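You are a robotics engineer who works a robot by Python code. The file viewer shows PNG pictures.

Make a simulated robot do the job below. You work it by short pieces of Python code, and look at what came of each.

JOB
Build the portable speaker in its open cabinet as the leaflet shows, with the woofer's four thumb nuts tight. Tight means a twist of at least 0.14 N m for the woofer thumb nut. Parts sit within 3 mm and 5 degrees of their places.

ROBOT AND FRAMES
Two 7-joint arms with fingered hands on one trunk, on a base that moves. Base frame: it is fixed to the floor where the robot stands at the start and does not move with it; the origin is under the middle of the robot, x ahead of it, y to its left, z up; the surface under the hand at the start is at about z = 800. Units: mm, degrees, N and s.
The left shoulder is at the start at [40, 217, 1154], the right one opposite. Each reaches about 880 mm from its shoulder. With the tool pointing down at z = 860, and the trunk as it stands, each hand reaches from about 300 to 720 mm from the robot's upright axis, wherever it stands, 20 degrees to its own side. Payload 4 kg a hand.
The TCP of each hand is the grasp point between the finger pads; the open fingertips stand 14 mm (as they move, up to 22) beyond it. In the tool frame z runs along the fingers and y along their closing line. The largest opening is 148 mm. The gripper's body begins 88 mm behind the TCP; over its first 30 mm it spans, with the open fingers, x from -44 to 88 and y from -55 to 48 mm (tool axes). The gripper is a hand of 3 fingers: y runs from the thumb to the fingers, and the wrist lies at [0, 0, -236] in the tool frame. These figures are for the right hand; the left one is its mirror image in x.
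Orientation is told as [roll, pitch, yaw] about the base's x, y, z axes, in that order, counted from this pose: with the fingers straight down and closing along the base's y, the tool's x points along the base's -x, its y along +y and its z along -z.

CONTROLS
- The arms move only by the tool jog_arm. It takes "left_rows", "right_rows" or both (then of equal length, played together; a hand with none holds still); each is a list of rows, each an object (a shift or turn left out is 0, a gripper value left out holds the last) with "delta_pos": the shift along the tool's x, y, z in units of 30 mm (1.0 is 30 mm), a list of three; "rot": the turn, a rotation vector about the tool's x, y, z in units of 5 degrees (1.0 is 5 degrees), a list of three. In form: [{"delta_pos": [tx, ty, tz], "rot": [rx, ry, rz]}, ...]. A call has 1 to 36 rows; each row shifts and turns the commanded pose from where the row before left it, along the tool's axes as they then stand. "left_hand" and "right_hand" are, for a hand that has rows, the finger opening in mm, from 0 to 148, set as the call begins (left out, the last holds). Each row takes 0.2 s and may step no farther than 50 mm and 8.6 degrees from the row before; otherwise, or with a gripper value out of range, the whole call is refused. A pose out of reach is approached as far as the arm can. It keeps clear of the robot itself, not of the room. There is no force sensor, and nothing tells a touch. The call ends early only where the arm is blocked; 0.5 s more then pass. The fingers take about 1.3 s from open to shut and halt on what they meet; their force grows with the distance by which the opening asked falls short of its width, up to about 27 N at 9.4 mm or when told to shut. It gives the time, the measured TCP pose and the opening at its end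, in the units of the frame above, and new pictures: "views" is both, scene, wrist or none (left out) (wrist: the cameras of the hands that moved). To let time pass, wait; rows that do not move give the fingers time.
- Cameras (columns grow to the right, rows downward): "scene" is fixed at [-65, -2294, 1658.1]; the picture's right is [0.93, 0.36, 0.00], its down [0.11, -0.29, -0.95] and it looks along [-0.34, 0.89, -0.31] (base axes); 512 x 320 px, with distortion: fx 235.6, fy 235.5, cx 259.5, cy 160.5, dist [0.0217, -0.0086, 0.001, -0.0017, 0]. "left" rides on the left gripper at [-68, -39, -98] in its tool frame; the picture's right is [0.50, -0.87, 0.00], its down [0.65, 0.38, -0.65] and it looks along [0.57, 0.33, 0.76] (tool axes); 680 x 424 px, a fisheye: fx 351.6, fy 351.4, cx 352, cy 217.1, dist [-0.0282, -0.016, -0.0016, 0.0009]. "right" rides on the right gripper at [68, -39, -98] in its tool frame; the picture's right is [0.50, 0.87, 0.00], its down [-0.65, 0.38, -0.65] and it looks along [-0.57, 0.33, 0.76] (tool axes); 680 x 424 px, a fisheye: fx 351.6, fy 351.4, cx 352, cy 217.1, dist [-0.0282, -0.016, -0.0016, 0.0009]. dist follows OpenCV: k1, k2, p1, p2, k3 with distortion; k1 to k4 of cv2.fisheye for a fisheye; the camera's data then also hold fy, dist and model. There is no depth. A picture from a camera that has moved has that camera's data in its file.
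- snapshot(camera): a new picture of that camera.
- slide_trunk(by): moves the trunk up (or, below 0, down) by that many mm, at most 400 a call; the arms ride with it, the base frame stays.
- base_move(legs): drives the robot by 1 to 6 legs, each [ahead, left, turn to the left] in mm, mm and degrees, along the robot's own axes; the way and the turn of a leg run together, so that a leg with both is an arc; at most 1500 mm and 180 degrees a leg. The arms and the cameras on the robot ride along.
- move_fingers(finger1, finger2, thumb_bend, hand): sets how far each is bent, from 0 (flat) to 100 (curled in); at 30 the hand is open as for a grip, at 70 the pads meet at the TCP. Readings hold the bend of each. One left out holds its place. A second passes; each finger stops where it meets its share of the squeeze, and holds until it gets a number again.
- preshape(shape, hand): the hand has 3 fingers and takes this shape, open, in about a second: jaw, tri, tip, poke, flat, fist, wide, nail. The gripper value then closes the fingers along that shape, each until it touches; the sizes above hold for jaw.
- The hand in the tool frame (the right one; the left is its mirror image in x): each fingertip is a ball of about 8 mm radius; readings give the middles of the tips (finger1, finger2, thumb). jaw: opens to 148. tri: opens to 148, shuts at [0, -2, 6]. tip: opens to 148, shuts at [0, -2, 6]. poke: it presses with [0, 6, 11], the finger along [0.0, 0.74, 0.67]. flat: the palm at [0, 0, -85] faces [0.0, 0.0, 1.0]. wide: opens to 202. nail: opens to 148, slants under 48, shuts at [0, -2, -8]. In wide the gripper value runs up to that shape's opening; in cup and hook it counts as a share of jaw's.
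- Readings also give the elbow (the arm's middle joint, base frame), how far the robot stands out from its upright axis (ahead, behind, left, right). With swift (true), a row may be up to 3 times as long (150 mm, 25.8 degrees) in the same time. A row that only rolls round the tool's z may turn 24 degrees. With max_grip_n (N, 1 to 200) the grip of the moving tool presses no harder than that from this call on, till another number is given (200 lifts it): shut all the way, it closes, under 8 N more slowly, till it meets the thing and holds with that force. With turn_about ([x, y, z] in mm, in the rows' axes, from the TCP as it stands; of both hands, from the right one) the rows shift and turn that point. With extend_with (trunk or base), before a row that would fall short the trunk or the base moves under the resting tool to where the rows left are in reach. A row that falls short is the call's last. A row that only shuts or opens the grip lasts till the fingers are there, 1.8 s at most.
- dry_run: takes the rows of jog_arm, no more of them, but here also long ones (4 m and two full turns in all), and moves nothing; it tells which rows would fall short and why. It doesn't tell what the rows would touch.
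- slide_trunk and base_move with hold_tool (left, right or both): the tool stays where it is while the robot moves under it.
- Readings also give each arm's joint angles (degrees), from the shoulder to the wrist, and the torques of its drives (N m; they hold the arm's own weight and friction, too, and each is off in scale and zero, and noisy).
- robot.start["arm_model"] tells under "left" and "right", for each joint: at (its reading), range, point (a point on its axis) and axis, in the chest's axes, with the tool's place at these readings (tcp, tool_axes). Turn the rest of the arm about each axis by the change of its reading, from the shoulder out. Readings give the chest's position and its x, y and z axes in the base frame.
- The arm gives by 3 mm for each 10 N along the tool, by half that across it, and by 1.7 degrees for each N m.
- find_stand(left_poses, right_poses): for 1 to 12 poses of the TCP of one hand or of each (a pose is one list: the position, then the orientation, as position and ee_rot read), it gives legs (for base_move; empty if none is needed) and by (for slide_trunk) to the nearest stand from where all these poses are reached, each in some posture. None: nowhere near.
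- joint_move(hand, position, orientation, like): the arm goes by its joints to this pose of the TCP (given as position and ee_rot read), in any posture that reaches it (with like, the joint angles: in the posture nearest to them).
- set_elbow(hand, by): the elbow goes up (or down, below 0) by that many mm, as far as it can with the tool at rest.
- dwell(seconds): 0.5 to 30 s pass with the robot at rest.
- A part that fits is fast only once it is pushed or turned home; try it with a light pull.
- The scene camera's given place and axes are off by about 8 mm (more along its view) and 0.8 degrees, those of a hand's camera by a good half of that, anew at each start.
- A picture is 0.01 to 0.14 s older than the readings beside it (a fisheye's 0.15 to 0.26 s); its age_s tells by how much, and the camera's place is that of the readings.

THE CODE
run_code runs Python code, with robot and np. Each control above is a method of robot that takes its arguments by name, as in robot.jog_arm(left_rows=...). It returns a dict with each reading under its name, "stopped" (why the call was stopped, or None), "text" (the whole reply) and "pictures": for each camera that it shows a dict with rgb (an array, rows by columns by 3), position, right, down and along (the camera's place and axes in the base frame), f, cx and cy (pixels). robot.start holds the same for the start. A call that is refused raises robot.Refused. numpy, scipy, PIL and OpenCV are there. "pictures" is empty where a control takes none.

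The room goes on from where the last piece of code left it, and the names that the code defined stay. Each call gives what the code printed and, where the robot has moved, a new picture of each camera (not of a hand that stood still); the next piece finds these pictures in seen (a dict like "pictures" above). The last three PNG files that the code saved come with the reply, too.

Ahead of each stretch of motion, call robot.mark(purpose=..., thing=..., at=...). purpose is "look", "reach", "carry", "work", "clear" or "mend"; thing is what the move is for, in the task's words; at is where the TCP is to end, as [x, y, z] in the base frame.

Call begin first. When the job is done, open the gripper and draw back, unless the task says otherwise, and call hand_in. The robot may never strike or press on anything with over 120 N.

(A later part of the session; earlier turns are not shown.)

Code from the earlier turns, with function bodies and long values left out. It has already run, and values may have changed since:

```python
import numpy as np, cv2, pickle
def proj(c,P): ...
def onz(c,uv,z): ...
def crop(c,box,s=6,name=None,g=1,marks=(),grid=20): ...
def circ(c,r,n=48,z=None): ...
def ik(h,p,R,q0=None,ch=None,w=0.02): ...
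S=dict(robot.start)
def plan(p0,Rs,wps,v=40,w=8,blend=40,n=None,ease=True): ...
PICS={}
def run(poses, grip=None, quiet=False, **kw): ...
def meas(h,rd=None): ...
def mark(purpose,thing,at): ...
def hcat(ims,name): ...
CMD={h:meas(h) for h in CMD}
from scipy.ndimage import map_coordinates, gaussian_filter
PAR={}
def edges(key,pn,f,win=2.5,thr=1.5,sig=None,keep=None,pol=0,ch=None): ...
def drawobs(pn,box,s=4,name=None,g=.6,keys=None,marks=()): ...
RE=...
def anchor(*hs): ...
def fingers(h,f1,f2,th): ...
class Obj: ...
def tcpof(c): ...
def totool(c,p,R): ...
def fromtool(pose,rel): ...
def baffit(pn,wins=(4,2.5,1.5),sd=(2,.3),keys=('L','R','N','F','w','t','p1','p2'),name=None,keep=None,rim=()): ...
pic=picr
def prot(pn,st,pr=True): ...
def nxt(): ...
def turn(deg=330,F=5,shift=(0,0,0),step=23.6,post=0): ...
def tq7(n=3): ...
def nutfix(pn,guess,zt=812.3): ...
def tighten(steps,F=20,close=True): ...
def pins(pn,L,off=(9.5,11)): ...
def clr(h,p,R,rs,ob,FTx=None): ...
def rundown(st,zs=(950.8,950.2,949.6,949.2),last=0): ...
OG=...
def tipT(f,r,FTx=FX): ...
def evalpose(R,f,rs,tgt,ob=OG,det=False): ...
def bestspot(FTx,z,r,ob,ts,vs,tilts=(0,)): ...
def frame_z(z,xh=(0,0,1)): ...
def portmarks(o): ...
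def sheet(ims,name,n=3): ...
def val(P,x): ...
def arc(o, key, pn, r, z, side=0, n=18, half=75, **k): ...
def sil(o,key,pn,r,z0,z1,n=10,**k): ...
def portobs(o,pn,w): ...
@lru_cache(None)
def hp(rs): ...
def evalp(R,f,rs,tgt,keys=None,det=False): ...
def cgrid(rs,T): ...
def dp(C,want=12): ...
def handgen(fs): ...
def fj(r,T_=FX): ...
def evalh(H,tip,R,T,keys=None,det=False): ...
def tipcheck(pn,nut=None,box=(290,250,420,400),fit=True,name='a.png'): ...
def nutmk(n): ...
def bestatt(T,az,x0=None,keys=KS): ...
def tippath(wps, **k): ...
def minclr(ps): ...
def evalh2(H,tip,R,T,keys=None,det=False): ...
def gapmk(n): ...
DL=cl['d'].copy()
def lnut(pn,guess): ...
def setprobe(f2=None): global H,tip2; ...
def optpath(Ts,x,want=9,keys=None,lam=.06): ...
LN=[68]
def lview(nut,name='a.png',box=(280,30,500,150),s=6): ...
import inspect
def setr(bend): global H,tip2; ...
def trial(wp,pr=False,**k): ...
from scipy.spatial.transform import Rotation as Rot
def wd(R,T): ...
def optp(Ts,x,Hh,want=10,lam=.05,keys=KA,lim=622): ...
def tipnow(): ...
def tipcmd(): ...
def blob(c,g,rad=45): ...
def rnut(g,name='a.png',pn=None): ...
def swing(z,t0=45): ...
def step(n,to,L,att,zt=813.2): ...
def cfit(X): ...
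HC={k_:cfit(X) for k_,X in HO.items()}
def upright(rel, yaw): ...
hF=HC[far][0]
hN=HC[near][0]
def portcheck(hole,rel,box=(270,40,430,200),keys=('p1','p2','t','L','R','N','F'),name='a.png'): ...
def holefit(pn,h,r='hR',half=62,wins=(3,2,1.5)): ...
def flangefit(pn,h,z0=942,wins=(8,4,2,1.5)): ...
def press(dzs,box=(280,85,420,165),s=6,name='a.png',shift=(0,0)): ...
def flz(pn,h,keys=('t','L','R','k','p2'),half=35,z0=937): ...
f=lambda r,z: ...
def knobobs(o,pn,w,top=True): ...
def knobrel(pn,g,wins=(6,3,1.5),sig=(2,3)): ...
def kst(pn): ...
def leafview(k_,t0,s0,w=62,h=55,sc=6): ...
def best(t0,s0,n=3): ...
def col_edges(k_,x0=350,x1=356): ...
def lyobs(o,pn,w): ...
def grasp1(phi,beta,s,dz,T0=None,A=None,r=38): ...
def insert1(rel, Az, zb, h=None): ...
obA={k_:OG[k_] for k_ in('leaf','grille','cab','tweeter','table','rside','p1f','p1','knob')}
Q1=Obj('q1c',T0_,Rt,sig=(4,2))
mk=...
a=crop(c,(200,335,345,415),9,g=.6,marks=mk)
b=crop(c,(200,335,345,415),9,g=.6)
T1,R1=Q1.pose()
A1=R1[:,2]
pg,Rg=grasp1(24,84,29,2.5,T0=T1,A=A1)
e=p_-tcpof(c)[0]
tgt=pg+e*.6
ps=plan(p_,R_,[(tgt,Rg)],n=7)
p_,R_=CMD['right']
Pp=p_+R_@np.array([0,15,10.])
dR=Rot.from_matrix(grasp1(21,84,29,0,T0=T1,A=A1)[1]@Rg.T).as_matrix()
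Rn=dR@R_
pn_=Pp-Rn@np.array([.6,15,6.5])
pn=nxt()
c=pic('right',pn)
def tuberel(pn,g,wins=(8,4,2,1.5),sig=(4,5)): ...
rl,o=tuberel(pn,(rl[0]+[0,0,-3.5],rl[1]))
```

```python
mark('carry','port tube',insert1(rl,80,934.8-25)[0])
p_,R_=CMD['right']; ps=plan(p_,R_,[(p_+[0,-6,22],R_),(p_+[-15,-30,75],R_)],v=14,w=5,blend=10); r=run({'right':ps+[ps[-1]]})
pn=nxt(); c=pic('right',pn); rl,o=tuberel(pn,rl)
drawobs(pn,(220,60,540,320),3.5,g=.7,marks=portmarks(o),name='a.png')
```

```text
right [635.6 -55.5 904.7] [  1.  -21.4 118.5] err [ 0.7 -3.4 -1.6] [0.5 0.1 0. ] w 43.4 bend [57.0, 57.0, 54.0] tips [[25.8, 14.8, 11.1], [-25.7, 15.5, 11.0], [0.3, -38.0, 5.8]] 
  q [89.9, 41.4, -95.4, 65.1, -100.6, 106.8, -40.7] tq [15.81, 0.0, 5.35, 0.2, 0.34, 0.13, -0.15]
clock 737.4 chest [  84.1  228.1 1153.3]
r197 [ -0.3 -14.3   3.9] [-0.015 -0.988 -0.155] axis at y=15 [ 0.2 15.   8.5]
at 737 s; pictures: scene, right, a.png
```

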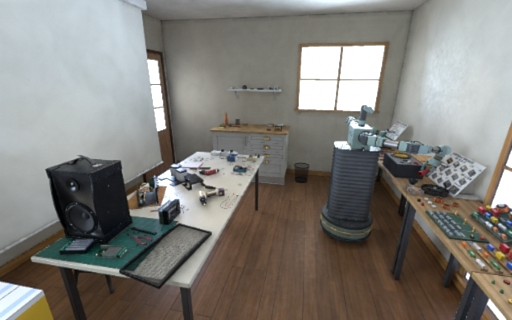

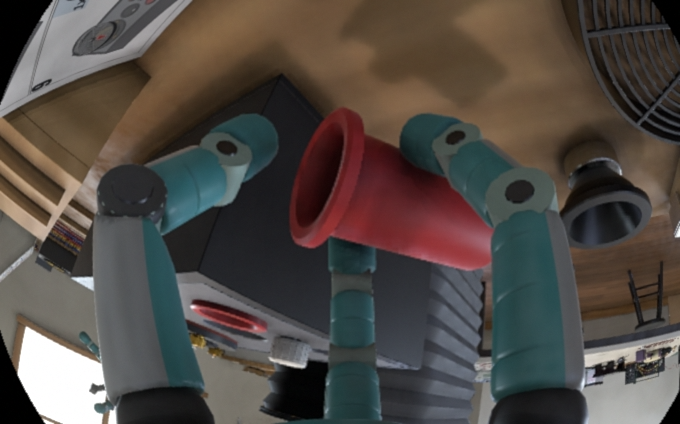

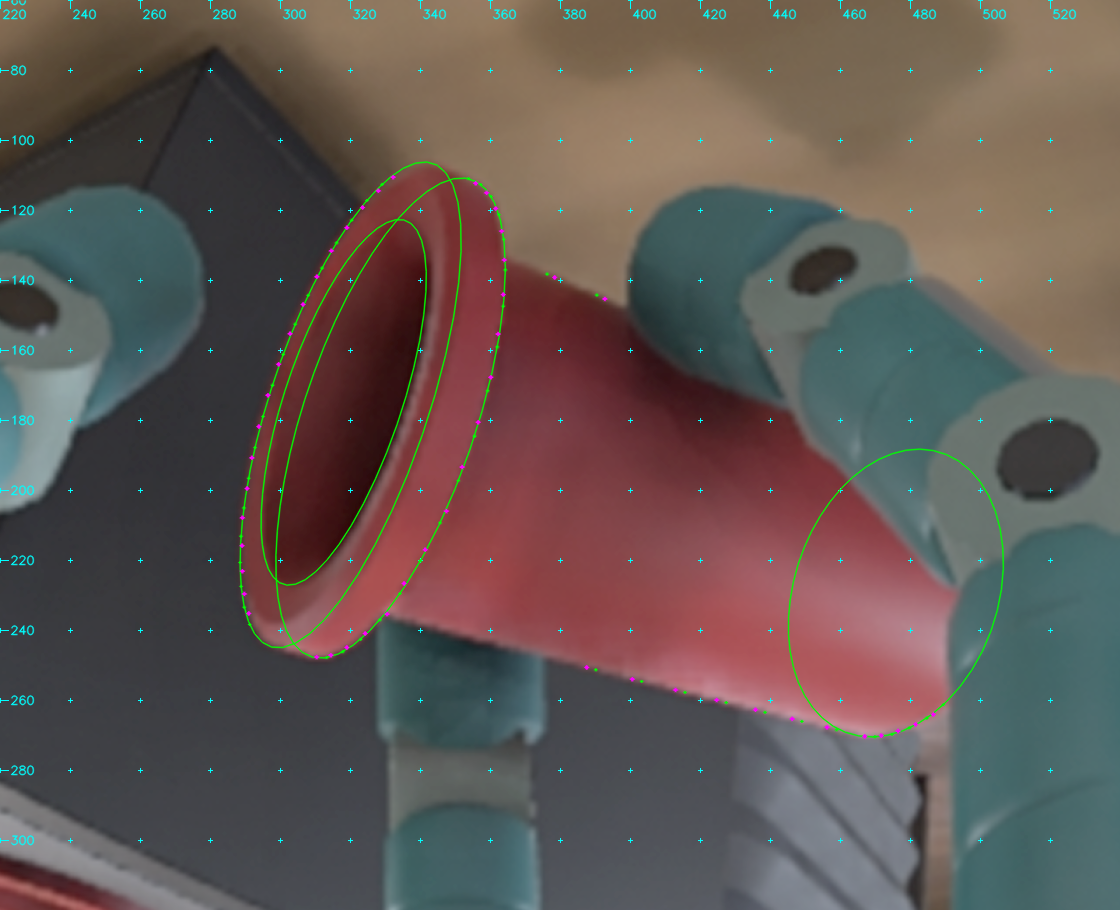

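```python
anchor('right'); p_,R_=CMD['right']; pi_,Ri=insert1(rl,80,952)
from scipy.spatial.transform import Slerp
Rm=Slerp([0,1],Rot.from_matrix([R_,Ri]))([.35,.85]).as_matrix()
ps=plan(p_,R_,[(np.array([585,-65,975.]),Rm[0]),(np.array([490,-5,1035.]),Rm[1]),(pi_+[0,0,6],Ri),(pi_,Ri)],v=20,w=6,blend=30)
def tubepts(p,R,rel):
    pw,Rw=fromtool((p,R),rel); a=np.radians(np.arange(0,360,30)); out=[]
    for r_,z in((26,0),(20,-40),(20,-81.5)): out.append(pw+np.c_[r_*np.cos(a),r_*np.sin(a),np.full(12,z)]@Rw.T)
    return np.vstack(out)
obB={k_:OG[k_] for k_ in('leaf','grille','cab','tweeter','block','knob','woof')}
q=np.array(S['right_joint angles'])
for i,(p,R) in enumerate(ps):
    r_=ik('right',p,R,q); q=r_[0]; X=tubepts(p,R,rl)
    if i%2==0 or i==len(ps)-1: print(p.round(0),np.round(q),r_[1],clr('right',p,R,(30,30,38),obB)[0],min((round(float(f(X).min()),1),k_) for k_,f in obB.items()),(p-236*R[:,2]).round(0))
```

```text
[632. -56. 909.] [  89.   42.  -94.   66. -100.  106.  -41.] 0.0 (40.3, 'cab', 'th0') (34.7, 'cab') [ 673. -134. 1128.]
[616. -59. 932.] [ 88.  50. -89.  77. -97. 100. -41.] 0.0 (38.9, 'cab', 'th0') (37.7, 'cab') [ 635. -159. 1145.]
[597. -62. 957.] [ 86.  58. -84.  86. -92.  93. -43.] 0.0 (49.8, 'cab', 'th0') (42.5, 'cab') [ 594. -188. 1157.]
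[577. -58. 979.] [ 82.  65. -78.  93. -84.  86. -47.] 0.0 (63.6, 'cab', 'f20') (50.2, 'cab') [ 555. -209. 1160.]
[553. -45. 995.] [ 77.  71. -74. 101. -76.  76. -52.] 0.0 (64.0, 'cab', 'f20') (50.8, 'cab') [ 518. -218. 1152.]
[ 528.  -29. 1011.] [ 72.  76. -71. 107. -65.  67. -60.] 0.0 (66.1, 'cab', 'f10') (37.2, 'cab') [ 485. -223. 1138.]
[ 504.  -13. 1026.] [ 66.  80. -68. 113. -52.  58. -72.] 0.0 (61.6, 'knob', 'f10') (23.7, 'cab') [ 457. -223. 1122.]
[ 486.   12. 1032.] [ 60.  81. -67. 117. -41.  51. -84.] 0.0 (46.9, 'knob', 'f10') (25.9, 'cab') [ 440. -210. 1099.]
[ 473.   51. 1026.] [ 54.  78. -66. 122. -34.  43. -93.] 0.0 (36.8, 'knob', 'f11') (22.5, 'cab') [ 430. -177. 1072.]
[ 470.   59. 1020.] [ 51.  77. -65. 122. -31.  42. -98.] 0.0 (29.8, 'knob', 'f11') (17.1, 'cab') [ 430. -171. 1057.]
at 737 s; pictures: none, as the robot has not moved
```

```python
r=run({'right':ps+[ps[-1]]*2})
pn=nxt(); c=pic('right',pn); rl,o=tuberel(pn,rl)
drawobs(pn,(260,80,620,380),3.2,g=.7,marks=portmarks(o)+[circ(hN,20.5),circ(HC['t'][0],30.4)],name='a.png')
k='l%d'%LN[0]; LN[0]+=1; cl=pic('left',k); u=np.ravel(proj(cl,hN+[0,0,35])); crop(cl,(int(u[0]-60),int(u[1]-50),int(u[0]+60),int(u[1]+50)),8,g=.7,name='b.png')
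```

```text
right [ 470.6   61.3 1018.4] [-80.9  -0.7 169.6] err [ 0.3  2.2 -1.6] [-0.2 -0.1 -0.3] w 43.5 bend [57.0, 57.0, 54.0] tips [[25.8, 14.8, 11.1], [-25.7, 15.5, 11.0], [0.3, -38.0, 5.8]] 
  q [48.6, 76.6, -61.8, 122.6, -32.5, 41.1, -97.0] tq [5.52, 7.09, 6.7, 2.33, 0.45, -0.06, -0.15]
clock 741.6 chest [  82.2  227.5 1152.6]
r198 [ -0.9 -12.8   5. ] [-0.05  -0.99  -0.132] axis at y=15 [ 0.5 15.   8.7]
at 742 s; pictures: scene, right, a.png, b.png
```

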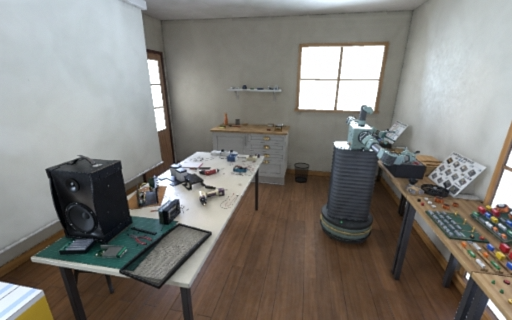

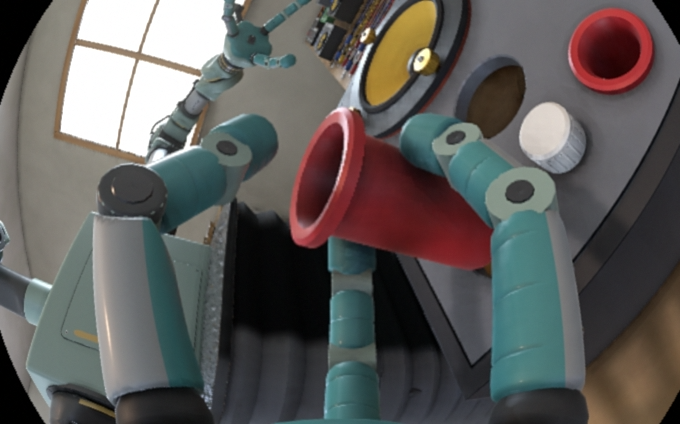

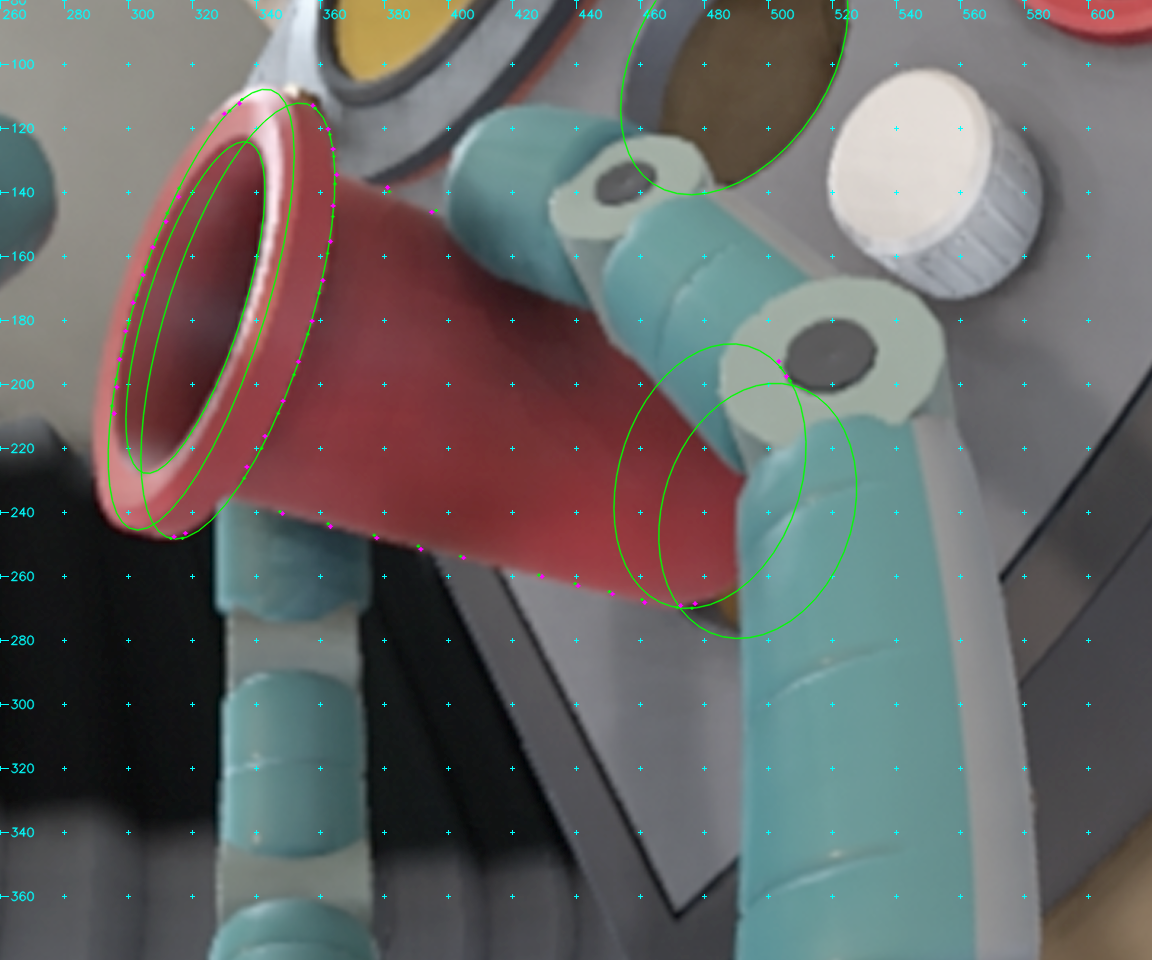

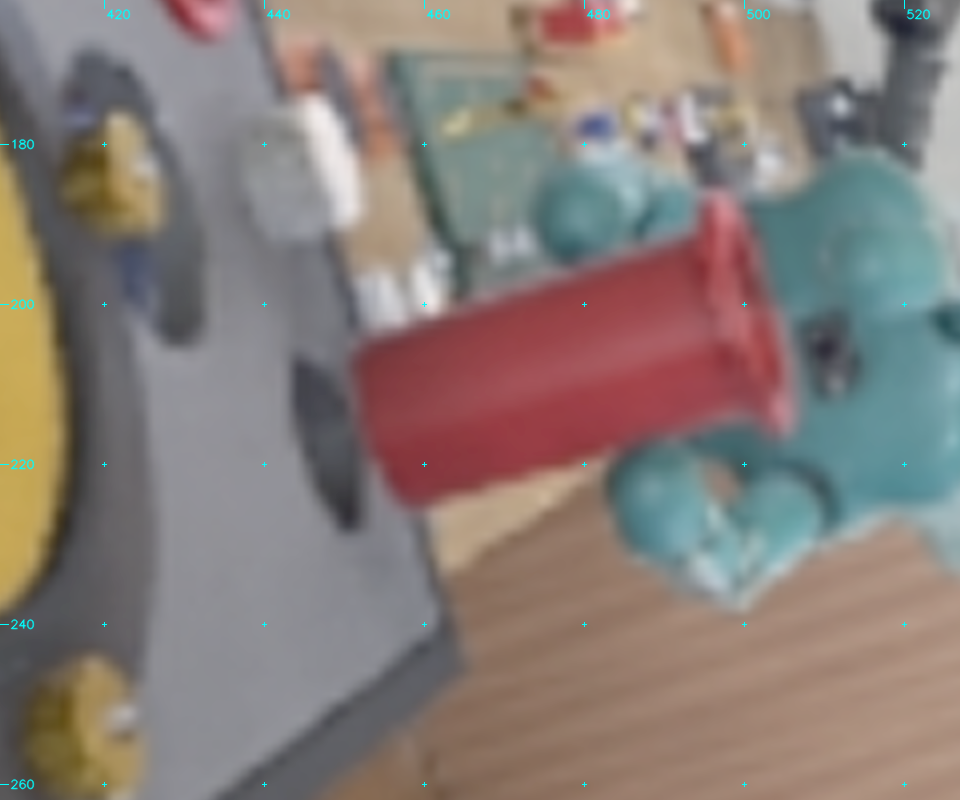

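```python
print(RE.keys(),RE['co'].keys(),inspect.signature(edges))
RED=[1,-1,0]
def lyobs(o,pn,w):
    k=dict(win=w,thr=2,ch=RED); p,R=o.pose(); cl=R.T@(PICS[pn]['position']-p)
    if cl[2]<0: arc(o,'fn',pn,'oRf',0,1,**k)
    else: arc(o,'ff',pn,'oRf',0,-1,**k); arc(o,'fn',pn,'oRf',lambda P:-P['oT'],1,win=w,thr=2)
    if cl[2]<-PAR['oL']: arc(o,'ef',pn,'oRt',lambda P:-P['oL'],-1,**k)
    else: arc(o,'en',pn,'oRt',lambda P:-P['oL'],1,**k)
    sil(o,'s',pn,'oRt',-12,lambda P:-P['oL'],**k)
rl197,_=tuberel('r197',rl); 
baffit(pn,sd=(2,.25),keys=('t','L','R','N','F'),wins=(5,3,1.5),rim=tuple(RE['co'].keys()))
rl,o=tuberel(pn,rl197,wins=(3,2,1.5))
pw,Rw=o.pose(); bot=pw-Rw[:,2]*PAR['oL']; print('bottom',bot.round(1),'off',(bot-hN).round(1),Rw[:,2].round(3))
drawobs(pn,(260,0,680,424),2.6,g=.7,marks=[circ(hN,20.5)],name='a.png')
```

```text
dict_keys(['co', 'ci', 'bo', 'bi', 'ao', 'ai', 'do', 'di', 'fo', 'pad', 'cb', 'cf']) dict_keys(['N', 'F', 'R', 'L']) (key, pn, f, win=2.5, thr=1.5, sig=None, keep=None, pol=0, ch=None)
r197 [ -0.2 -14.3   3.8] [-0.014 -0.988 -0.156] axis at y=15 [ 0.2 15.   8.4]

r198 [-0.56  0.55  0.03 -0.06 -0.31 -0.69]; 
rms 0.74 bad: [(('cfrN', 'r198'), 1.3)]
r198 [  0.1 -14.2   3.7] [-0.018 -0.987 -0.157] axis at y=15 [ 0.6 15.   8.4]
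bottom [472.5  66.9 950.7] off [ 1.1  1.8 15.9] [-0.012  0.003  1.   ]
at 742 s; pictures: a.png
```

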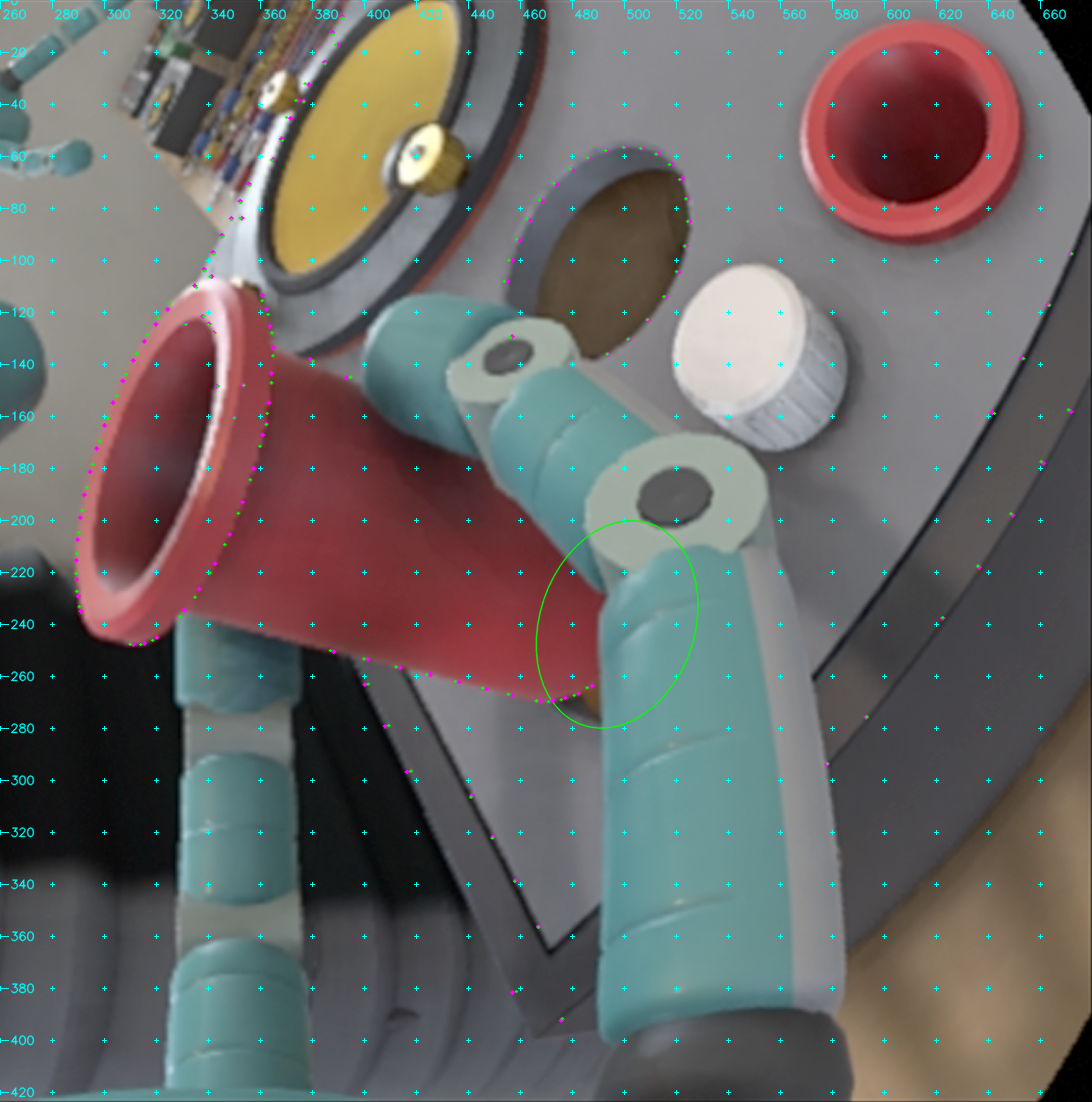

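```python
baffit(pn,sd=(2,.25),keys=('t','R','N','F'),wins=(3,1.5)); rl,o=tuberel(pn,rl,wins=(2,1.5))
pw,Rw=o.pose(); bot=pw-Rw[:,2]*PAR['oL']; print('bottom',bot.round(1),'off',(bot-hN).round(1),Rw[:,2].round(3))
a=crop(c,(450,245,510,300),12,g=.6,marks=[circ(hN,20.5),circ(bot,20)])
cl['d']=DL.copy(); baffit(k,sd=(3,.3),keys=('L','R','N','F','p2','t'),wins=(4,2.5,1.5))
ol=Obj('tl_'+k,pw,Rw,sig=(2,.5))
for w_ in(2.5,1.5): sil(ol,'s',k,'oRt',-12,lambda P:-P['oL'],win=w_,thr=2,ch=RED); ol.fit()
pl_,Rl_=ol.pose(); bl=pl_-Rl_[:,2]*PAR['oL']; hl=holefit(k,hN,half=170,wins=(2,1.5)); print('left: bottom',bl.round(1),'hole',hl.round(1))
b=drawobs(k,(435,195,480,236),16,g=.7,marks=[circ(hl,20.5),circ(bl,20)]); hcat([a,b],'a.png')
```

```text
r198 [-0.54  0.68  0.23 -0.16 -0.29 -0.67]; 
rms 0.75 bad: [(('cfF', 'r198'), 1.0), (('cfrN', 'r198'), 1.4)]
r198 [  0.1 -14.2   3.7] [-0.018 -0.987 -0.157] axis at y=15 [ 0.6 15.   8.4]
bottom [472.5  67.  950.9] off [ 1.1  1.9 16.1] [-0.011  0.005  1.   ]

l75 [-0.31 -0.47  0.7   0.04  0.04 -0.2 ]; 
rms 0.31 bad: []
left: bottom [471.8  65.1 950.9] hole [471.9  64.1 934.8]
at 742 s; pictures: a.png
```

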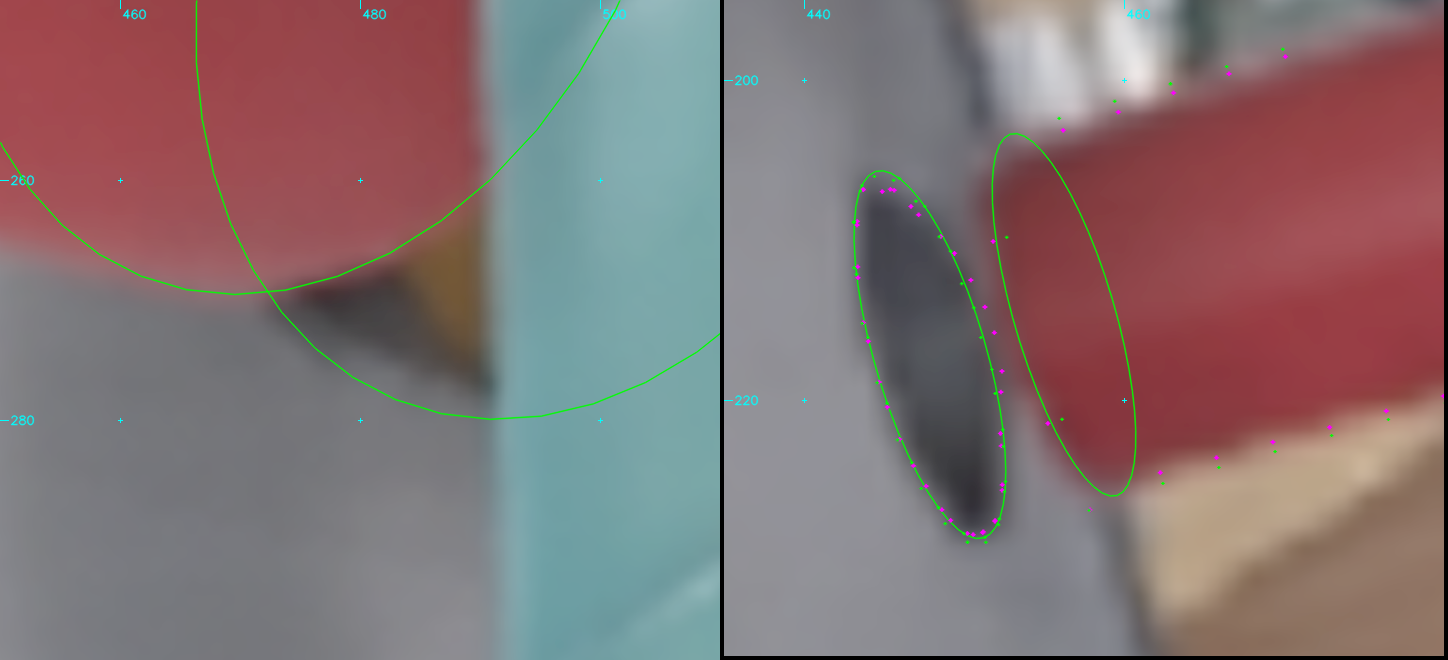

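```python
p_,R_=CMD['right']; tgt=p_+[-.2,-1.8,-12]; r=run({'right':plan(p_,R_,[(tgt,R_)],n=3)+[(tgt,R_)]*2})
def both1():
    global pn,c,k,cl,rl,o
    pn=nxt(); c=pic('right',pn); baffit(pn,sd=(2,.3),keys=('t','R','N'),wins=(5,3,1.5)); rl,o=tuberel(pn,rl,wins=(3,2,1.5),sig=(1.5,2))
    pw,Rw=o.pose(); bot=pw-Rw[:,2]*PAR['oL']; print('bottom',bot.round(1),'off',(bot-hN).round(1),Rw[:,2].round(3))
    a=crop(c,(440,235,510,300),10,g=.6,marks=[circ(hN,20.5),circ(bot,20)])
    k='l%d'%LN[0]; LN[0]+=1; cl=pic('left',k); cl['d']=PICS['l75']['d'].copy(); baffit(k,sd=(3,.3),keys=('L','R','N','F','t'),wins=(3,1.5))
    b=crop(cl,(432,195,477,236),16,g=.7,marks=[circ(hN,20.5),circ(bot,20)]); b2=crop(cl,(432,195,477,236),16,g=.7); hcat([a,b,b2],'a.png')
    drawobs(pn,(380,0,680,424),2.6,g=.7,marks=[circ(hN,20.5),circ([hF[0],hF[1],939.3],26)],name='b.png')
both1()
```

```text
right [ 469.9   58.3 1007.1] [-81.1  -0.8 169.6] err [-0.3  1.  -0.9] [ 0.  -0.  -0.3] w 43.5 bend [57.0, 57.0, 54.0] tips [[25.8, 14.8, 11.1], [-25.7, 15.5, 11.0], [0.3, -38.0, 5.8]] 
  q [46.7, 76.3, -61.7, 121.8, -31.9, 41.6, -99.6] tq [5.39, 7.76, 6.83, 2.44, 0.38, 0.11, -0.11]
clock 742.8 chest [  82.2  227.6 1152.6]

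r199 [-0.01  0.34  1.5  -0.66 -0.27  0.3 ]; 
rms 0.63 bad: []
r199 [ -0.6 -14.    4.3] [-0.018 -0.987 -0.157] axis at y=15 [-0. 15.  9.]
bottom [471.9  64.7 940.6] off [ 0.5 -0.4  5.8] [-0.009  0.01   1.   ]

l76 [-0.37 -0.58  0.78  0.05  0.06 -0.18]; 
rms 0.22 bad: []
at 743 s; pictures: scene, right, b.png
```

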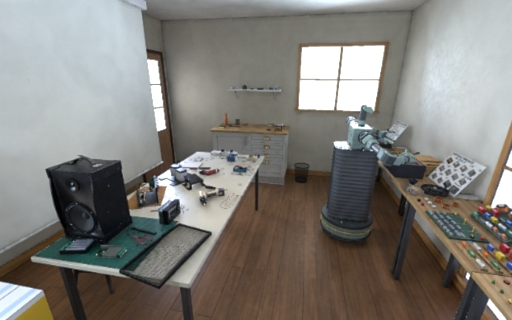

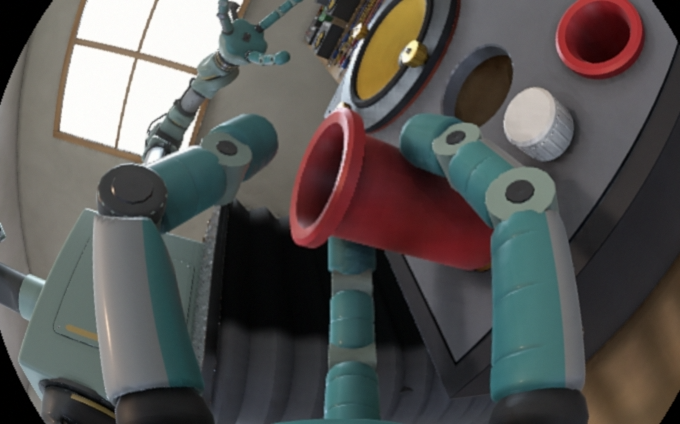

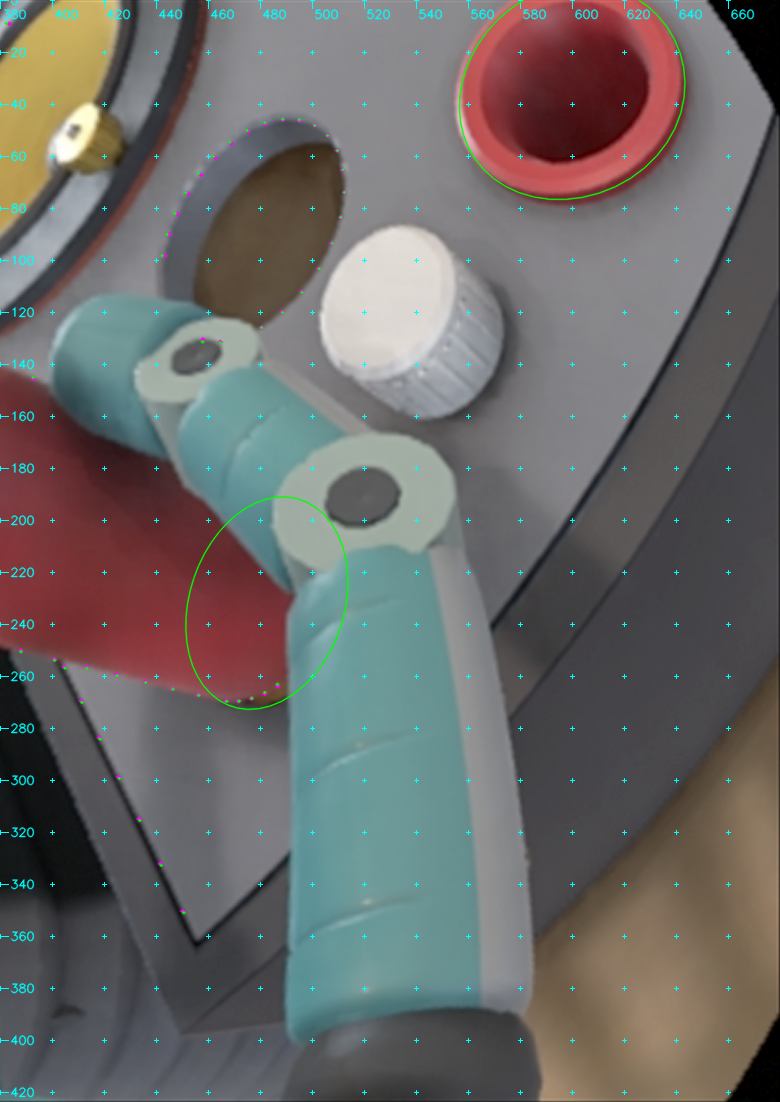

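```python
pw,Rw=o.pose(); bot=pw-Rw[:,2]*PAR['oL']
a=crop(c,(445,240,505,290),12,g=.6,marks=[circ(hN,20.5),circ(bot,20)]); a2=crop(c,(445,240,505,290),12,g=.6)
b=crop(cl,(430,197,475,234.5),16,g=.7,marks=[circ(hN,20.5),circ(bot,20)]) if False else crop(cl,(430,197,475,235),16,g=.7,marks=[circ(hN,20.5),circ(bot,20)]); b2=crop(cl,(430,197,475,235),16,g=.7)
sheet([a,a2,b,b2],'a.png',2)
```

```text
at 743 s; pictures: a.png
```

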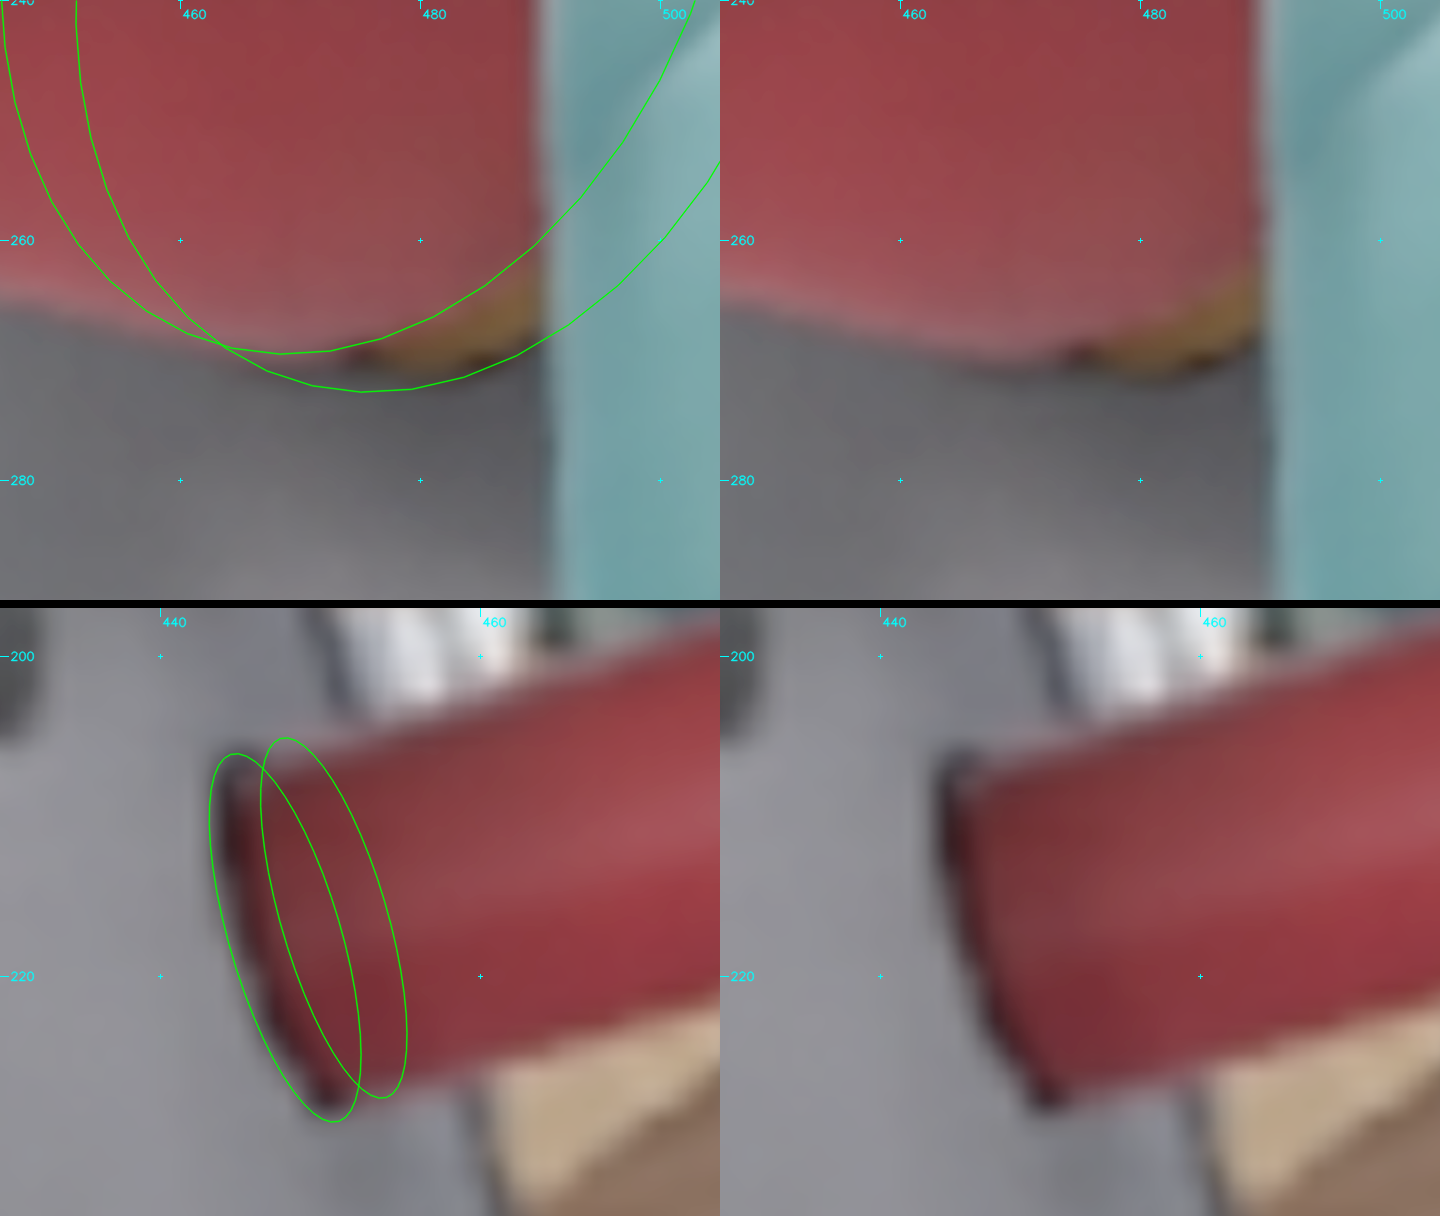

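```python
def edgepts(c,P,ch,win=3):
    # P: dense 3D curve; returns measured normal offsets (px), uv, normals
    uv=np.array(proj(c,P)).reshape(-1,2); tg=np.gradient(uv,axis=0); nn=np.c_[tg[:,1],-tg[:,0]]; nn/=np.linalg.norm(nn,axis=1)[:,None]
    im=gaussian_filter(c['rgb'].astype(float)@np.array(ch,float),.4); s=np.arange(-win,win+.01,.1); out=[]
    for u,n_ in zip(uv,nn):
        v=map_coordinates(im,[u[1]+s*n_[1],u[0]+s*n_[0]],order=3,prefilter=False); g=np.abs(np.gradient(v)); w_=np.maximum(g-.5*g.max(),0); out.append(u+n_*(s*w_).sum()/w_.sum())
    return np.array(out),nn
def arcP(cen,r,a0,a1,n=9): a=np.radians(np.linspace(a0,a1,n)); return np.c_[cen[0]+r*np.cos(a),cen[1]+r*np.sin(a),np.full(n,cen[2])]
c75=PICS['l75']; cl['d']=c75['d'].copy()
for kk in('position','right','down','along'): cl[kk]=c75[kk].copy()
def fitc(c,meas_,r,z,x0):
    # least squares of a ring's centre (x,y) from measured edge points on the plane z
    X=np.array([onz(c,u,z)[:2] for u in meas_]); return X
# left: hole from l75, whole ring
hl=hN.copy()
from scipy.optimize import least_squares
def res_curve(c,P,m): 
    uv=np.array(proj(c,P)).reshape(-1,2); return ((uv-m[0])*m[1]).sum(1)
mh=edgepts(c75,arcP(hN,20.5,0,340,18),[1,1,1],2)
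sh=least_squares(lambda x:res_curve(c75,arcP([x[0],x[1],934.8],x[2],0,340,18),mh),[hN[0],hN[1],20.5]); print('left hole',sh.x.round(2))
b0=np.array([471,66,938.])
def sils(c,b,r,z0=3,z1=25,n=6):
    a0=np.arctan2(*(c['position']-b)[[1,0]]); da=np.arccos(r/np.hypot(*(c['position']-b)[:2]))
    return [b+np.outer(np.linspace(z0,z1,n),Rw[:,2])+r*np.array([np.cos(a0+s*da),np.sin(a0+s*da),0]) for s in(1,-1)]
mL=[edgepts(cl,P,RED,2.5) for P in sils(cl,b0,20)]+[edgepts(cl,arcP(b0,20,40,130),RED,2.5)]
# right: hole sliver and tube end
ar=np.degrees(np.arctan2(*(c['position']-hN)[[1,0]]))
for a_ in range(-100,-20,10): print(a_,np.ravel(proj(c,arcP(hN,20.5,ar+a_,ar+a_,1)[0])).round(0),end=' ')
```

```text
left hole [471.86  64.95  20.19]
-100 [462. 267.] -90 [466. 270.] -80 [471. 272.] -70 [476. 273.] -60 [482. 272.] -50 [488. 270.] -40 [493. 266.] -30 [498. 262.]
at 743 s; pictures: none, as the robot has not moved
```

```python
mH=edgepts(c,arcP(hN+[.7,.2,0],20.5,ar-66,ar-49,5),[1,1,2],2.5)
mT=[edgepts(c,arcP(bot,20,ar-66,ar-34,7),[1,-1,0],2.5),]; sR=sils(c,bot,20,4,25); j=int(np.argmax([np.array(proj(c,P)).reshape(-1,2)[0,1] for P in sR])); mT.append(edgepts(c,sR[j],RED,2.5))
print(mH[0].round(1).tolist(),mT[0][0].round(1).tolist())
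def resj(x):
    d=x[:3]; hr=hN+[x[3],x[4],0]; rt=x[5]; hl=np.array([sh.x[0],sh.x[1],934.8]); out=[]
    bl=hl+d; br=hr+d
    for P,m in zip(sils(cl,bl,rt)+[arcP(bl,rt,40,130)],mL): out+=list(res_curve(cl,P,m)/.3)
    out+=list(res_curve(c,arcP(hr,20.5,ar-66,ar-49,5),mH)/.4)
    out+=list(res_curve(c,arcP(br,20,ar-66,ar-34,7),mT[0])/.4)+list(res_curve(c,sils(c,br,20,4,25)[j],mT[1])/.4)
    out+=[x[3]/1.5,x[4]/1.5,(rt-19.7)/.5]
    return out
s=least_squares(resj,[0,0,4,0,0,20]); cov=np.linalg.inv(s.jac.T@s.jac); print(s.x.round(2),np.sqrt(np.diag(cov)).round(2),np.round(s.fun,1))
```

```text
[[479.2, 271.5], [481.8, 272.2], [484.2, 271.2], [486.7, 270.2], [489.4, 269.5]] [[471.6, 269.4], [474.6, 268.9], [477.8, 268.3], [480.9, 267.1], [483.9, 265.4], [487.2, 263.8], [490.0, 261.3]]
[-1.23  1.57  3.21  0.85 -0.53 18.67] [0.14 0.16 0.17 0.22 0.18 0.14] [-0.5  0.5  0.9 -0.3 -0.8 -0.9  0.5 -0.  -0.2  0.4  0.1 -0.  -0.7 -0.2
 -0.3 -0.1  0.4  0.2  0.2  0.2  0.3 -1.4  1.2 -0.1 -0.4  0.7 -0.7 -0.9
 -0.2 -0.1 -0.3  0.7  0.6 -0.4 -0.2 -0.7 -0.3  0.2  0.4  0.6 -0.4 -2.1]
at 743 s; pictures: none, as the robot has not moved
```

```python
p_,R_=CMD['right']; sft=np.array([1.0,-1.7,0]); ps=[(p_+sft+[0,0,-dz],R_) for dz in(0,.5,2,4,6.5,9,11,11,11)]; r=run({'right':ps})
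pn=nxt(); c=pic('right',pn); baffit(pn,sd=(2,.3),keys=('t','R','N'),wins=(5,3,1.5)); rl2,o=tuberel(pn,rl,wins=(4,2,1.5),sig=(1.5,2))
k='l%d'%LN[0]; LN[0]+=1; cl=pic('left',k)
sheet([crop(c,(400,200,520,300),6,g=.6),crop(cl,(430,180,502,240),10,g=.7)],'a.png',2)
```

```text
right [471.9  58.3 997.2] [-81.1  -0.8 169.6] err [0.8 2.8 0.2] [ 0.  -0.  -0.3] w 43.5 bend [57.0, 57.0, 54.0] tips [[25.8, 14.8, 11.1], [-26.2, 14.1, 10.7], [0.3, -38.0, 5.8]] 
  q [45.3, 75.7, -61.8, 120.8, -31.8, 41.8, -101.4] tq [4.8, 7.84, 6.53, 2.42, 0.35, -0.04, -0.1]
clock 744.7 chest [  82.2  227.6 1152.6]

r200 [-0.01  0.54  1.08 -0.84 -0.39  0.13]; 
rms 0.65 bad: []
r200 [ -1.  -13.5   5. ] [ 0.004 -0.982 -0.188] axis at y=15 [-1.1 15.  10.5]
at 745 s; pictures: scene, right, a.png
```

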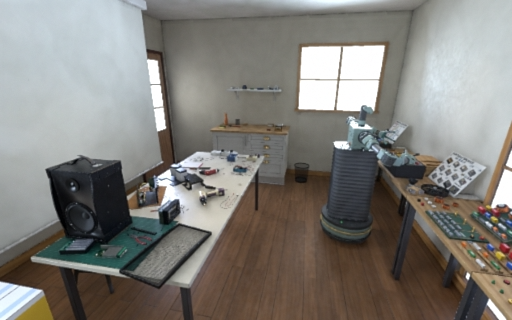

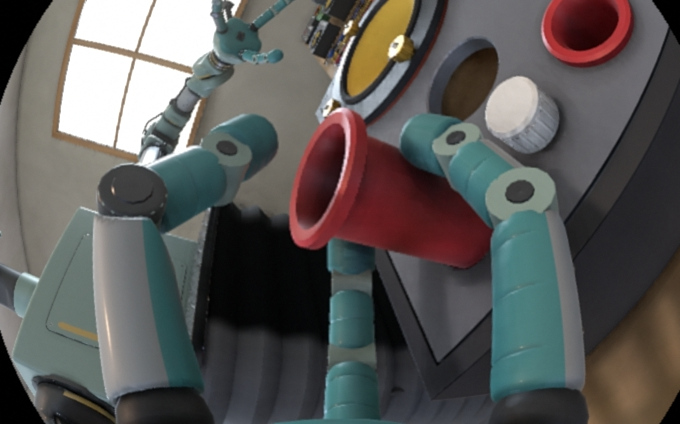

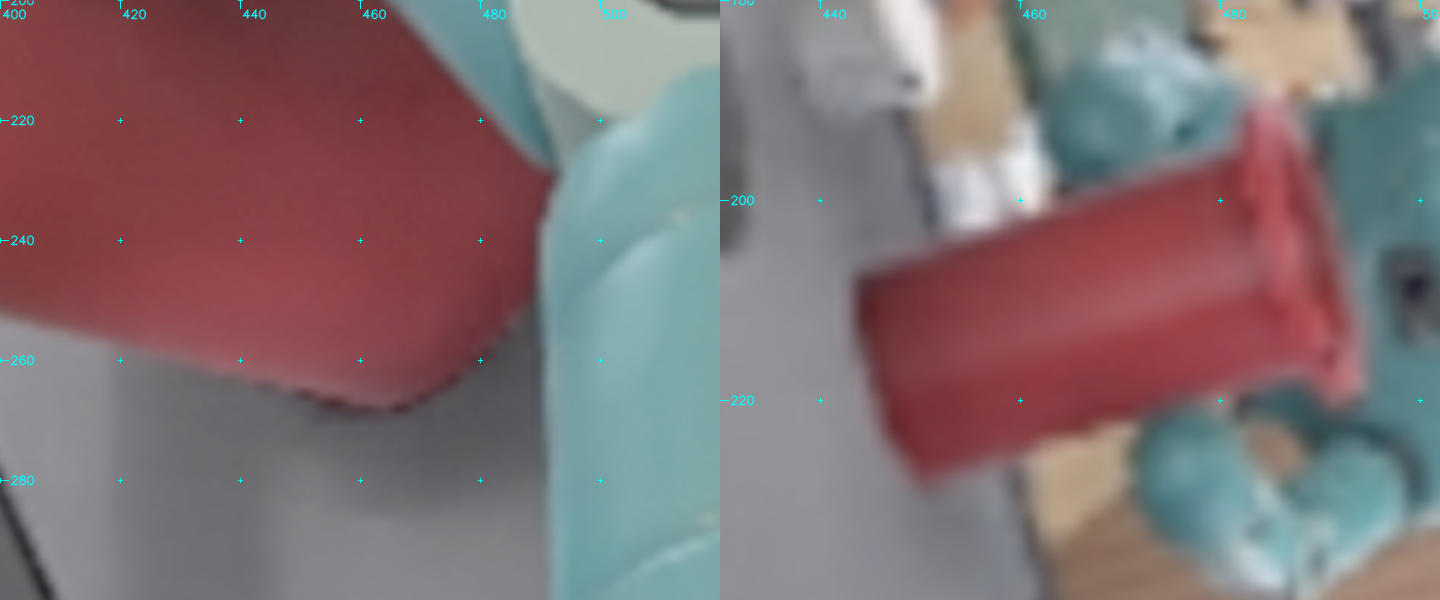

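```python
def cylsd(cx,cy,r,zt):
    def f(X):
        a=np.hypot(X[:,0]-cx,X[:,1]-cy)-r; b=X[:,2]-zt; return np.where((a>0)&(b>0),np.hypot(a,b),np.maximum(a,b))
    return f
OG['knob']=cylsd(528.8,62.8,14,955.8); OG['port2']=cylsd(hF[0],hF[1],26,939.6)
pm,Rm_=meas('right'); obC={k_:OG[k_] for k_ in('cab','knob')}
for z in(977,981,985,989):
    print(z,[clr('right',[pm[0]+dv,pm[1],z],Rm_,rs,obC) for dv,rs in((0,(30,30,38)),(0,(42,42,42)),(-7,(34,50,38)))])
```

```text
977 [[(8.2, 'cab', 'f11'), (9.4, 'knob', 'f10')], [(0.5, 'knob', 'f10'), (6.1, 'cab', 'f11')], [(7.5, 'cab', 'f21'), (12.9, 'knob', 'f10')]]
981 [[(10.7, 'knob', 'f10'), (12.1, 'cab', 'f11')], [(1.0, 'knob', 'f10'), (10.0, 'cab', 'f11')], [(11.5, 'cab', 'f21'), (13.7, 'knob', 'f10')]]
985 [[(12.7, 'knob', 'f10'), (16.1, 'cab', 'f11')], [(3.0, 'knob', 'f10'), (14.0, 'cab', 'f11')], [(15.2, 'knob', 'f10'), (15.5, 'cab', 'f21')]]
989 [[(15.2, 'knob', 'f10'), (20.0, 'cab', 'f11')], [(5.9, 'knob', 'f10'), (18.0, 'cab', 'f11')], [(17.1, 'knob', 'f10'), (19.4, 'cab', 'f11')]]
at 745 s; pictures: none, as the robot has not moved
```

```python
p_,R_=CMD['right']; tgt=p_+[-.3,-.6,-15]; r=run({'right':plan(p_,R_,[(tgt,R_)],n=4)+[(tgt,R_)]},quiet=True); print(meas('right')[0].round(1))
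mark('clear','port tube',tgt+[0,-25,20])
r=run({'right':[(tgt,R_)]*4},{'right':66},max_grip_n=200,quiet=True); print(S['right_fingertips'])
pn=nxt(); c=pic('right',pn); k='l%d'%LN[0]; LN[0]+=1; cl=pic('left',k); crop(cl,(425,180,502,240),12,g=.7,name='a.png')
```

```text
[470.9  57.2 980.9]
[[36.0, 20.8, 6.6], [-35.7, 20.5, 5.8], [0.5, -41.4, 5.7]]
at 748 s; pictures: scene, right, a.png
```

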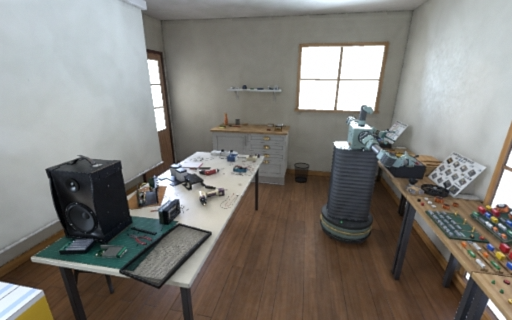

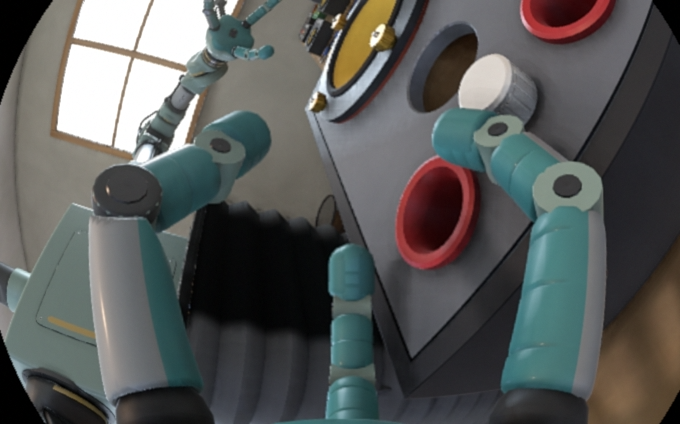

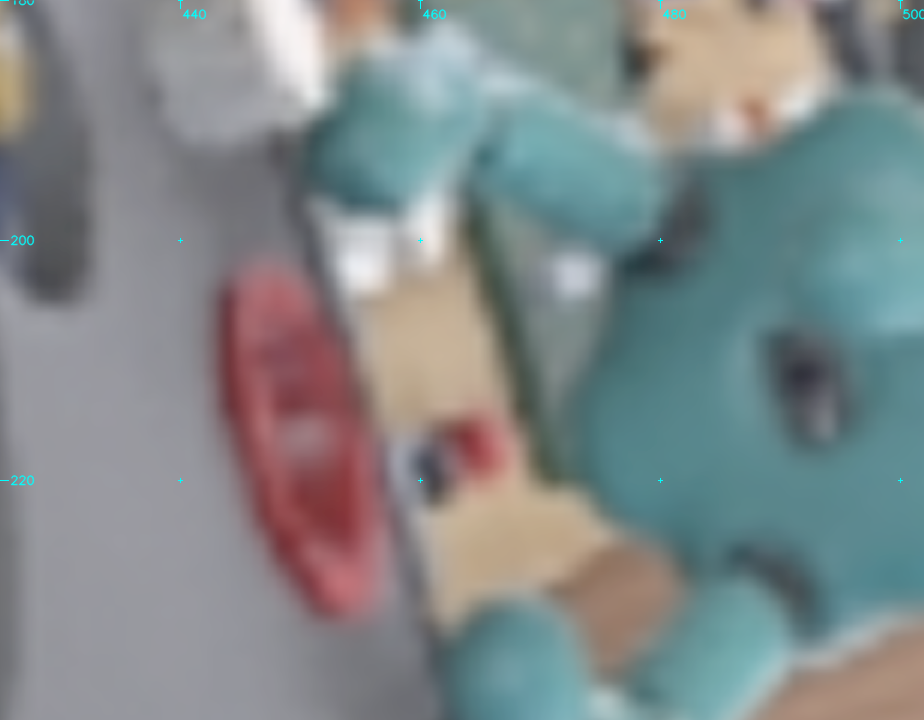

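```python
cl['d']=c75['d'].copy()
for kk in('position','right','down','along'): cl[kk]=c75[kk].copy()
hl=np.array([sh.x[0],sh.x[1],934.8])
for nm,h in(('near',hl),('far',hF+[.4,0,0])):
    m1=edgepts(cl,arcP([h[0],h[1],935.3],26,50,130),RED,3); m2=edgepts(cl,arcP([h[0],h[1],940],26,230,310),RED,3)
    s1=least_squares(lambda x:res_curve(cl,arcP([h[0],h[1],x[0]],26,50,130),m1),[935]); s2=least_squares(lambda x:res_curve(cl,arcP([h[0],h[1],x[0]],26,230,310),m2),[940]); print(nm,s1.x.round(1),s2.x.round(1))
baffit(pn,sd=(2,.3),keys=('t','R','N'),wins=(5,3,1.5))
sheet([crop(c,(385,145,495,280),6,g=.6,marks=[circ([hN[0],hN[1],939.5],26),circ(hN,26)]),crop(c,(510,0,620,135),6,g=.6,marks=[circ([hF[0],hF[1],939.5],26),circ(hF,26)])],'a.png',2)
```

```text
near [937.4] [941.5]
far [936.6] [940.]

r201 [ 0.16 -0.19  0.25  0.1  -0.25 -0.09]; 
rms 0.31 bad: []
at 748 s; pictures: a.png
```

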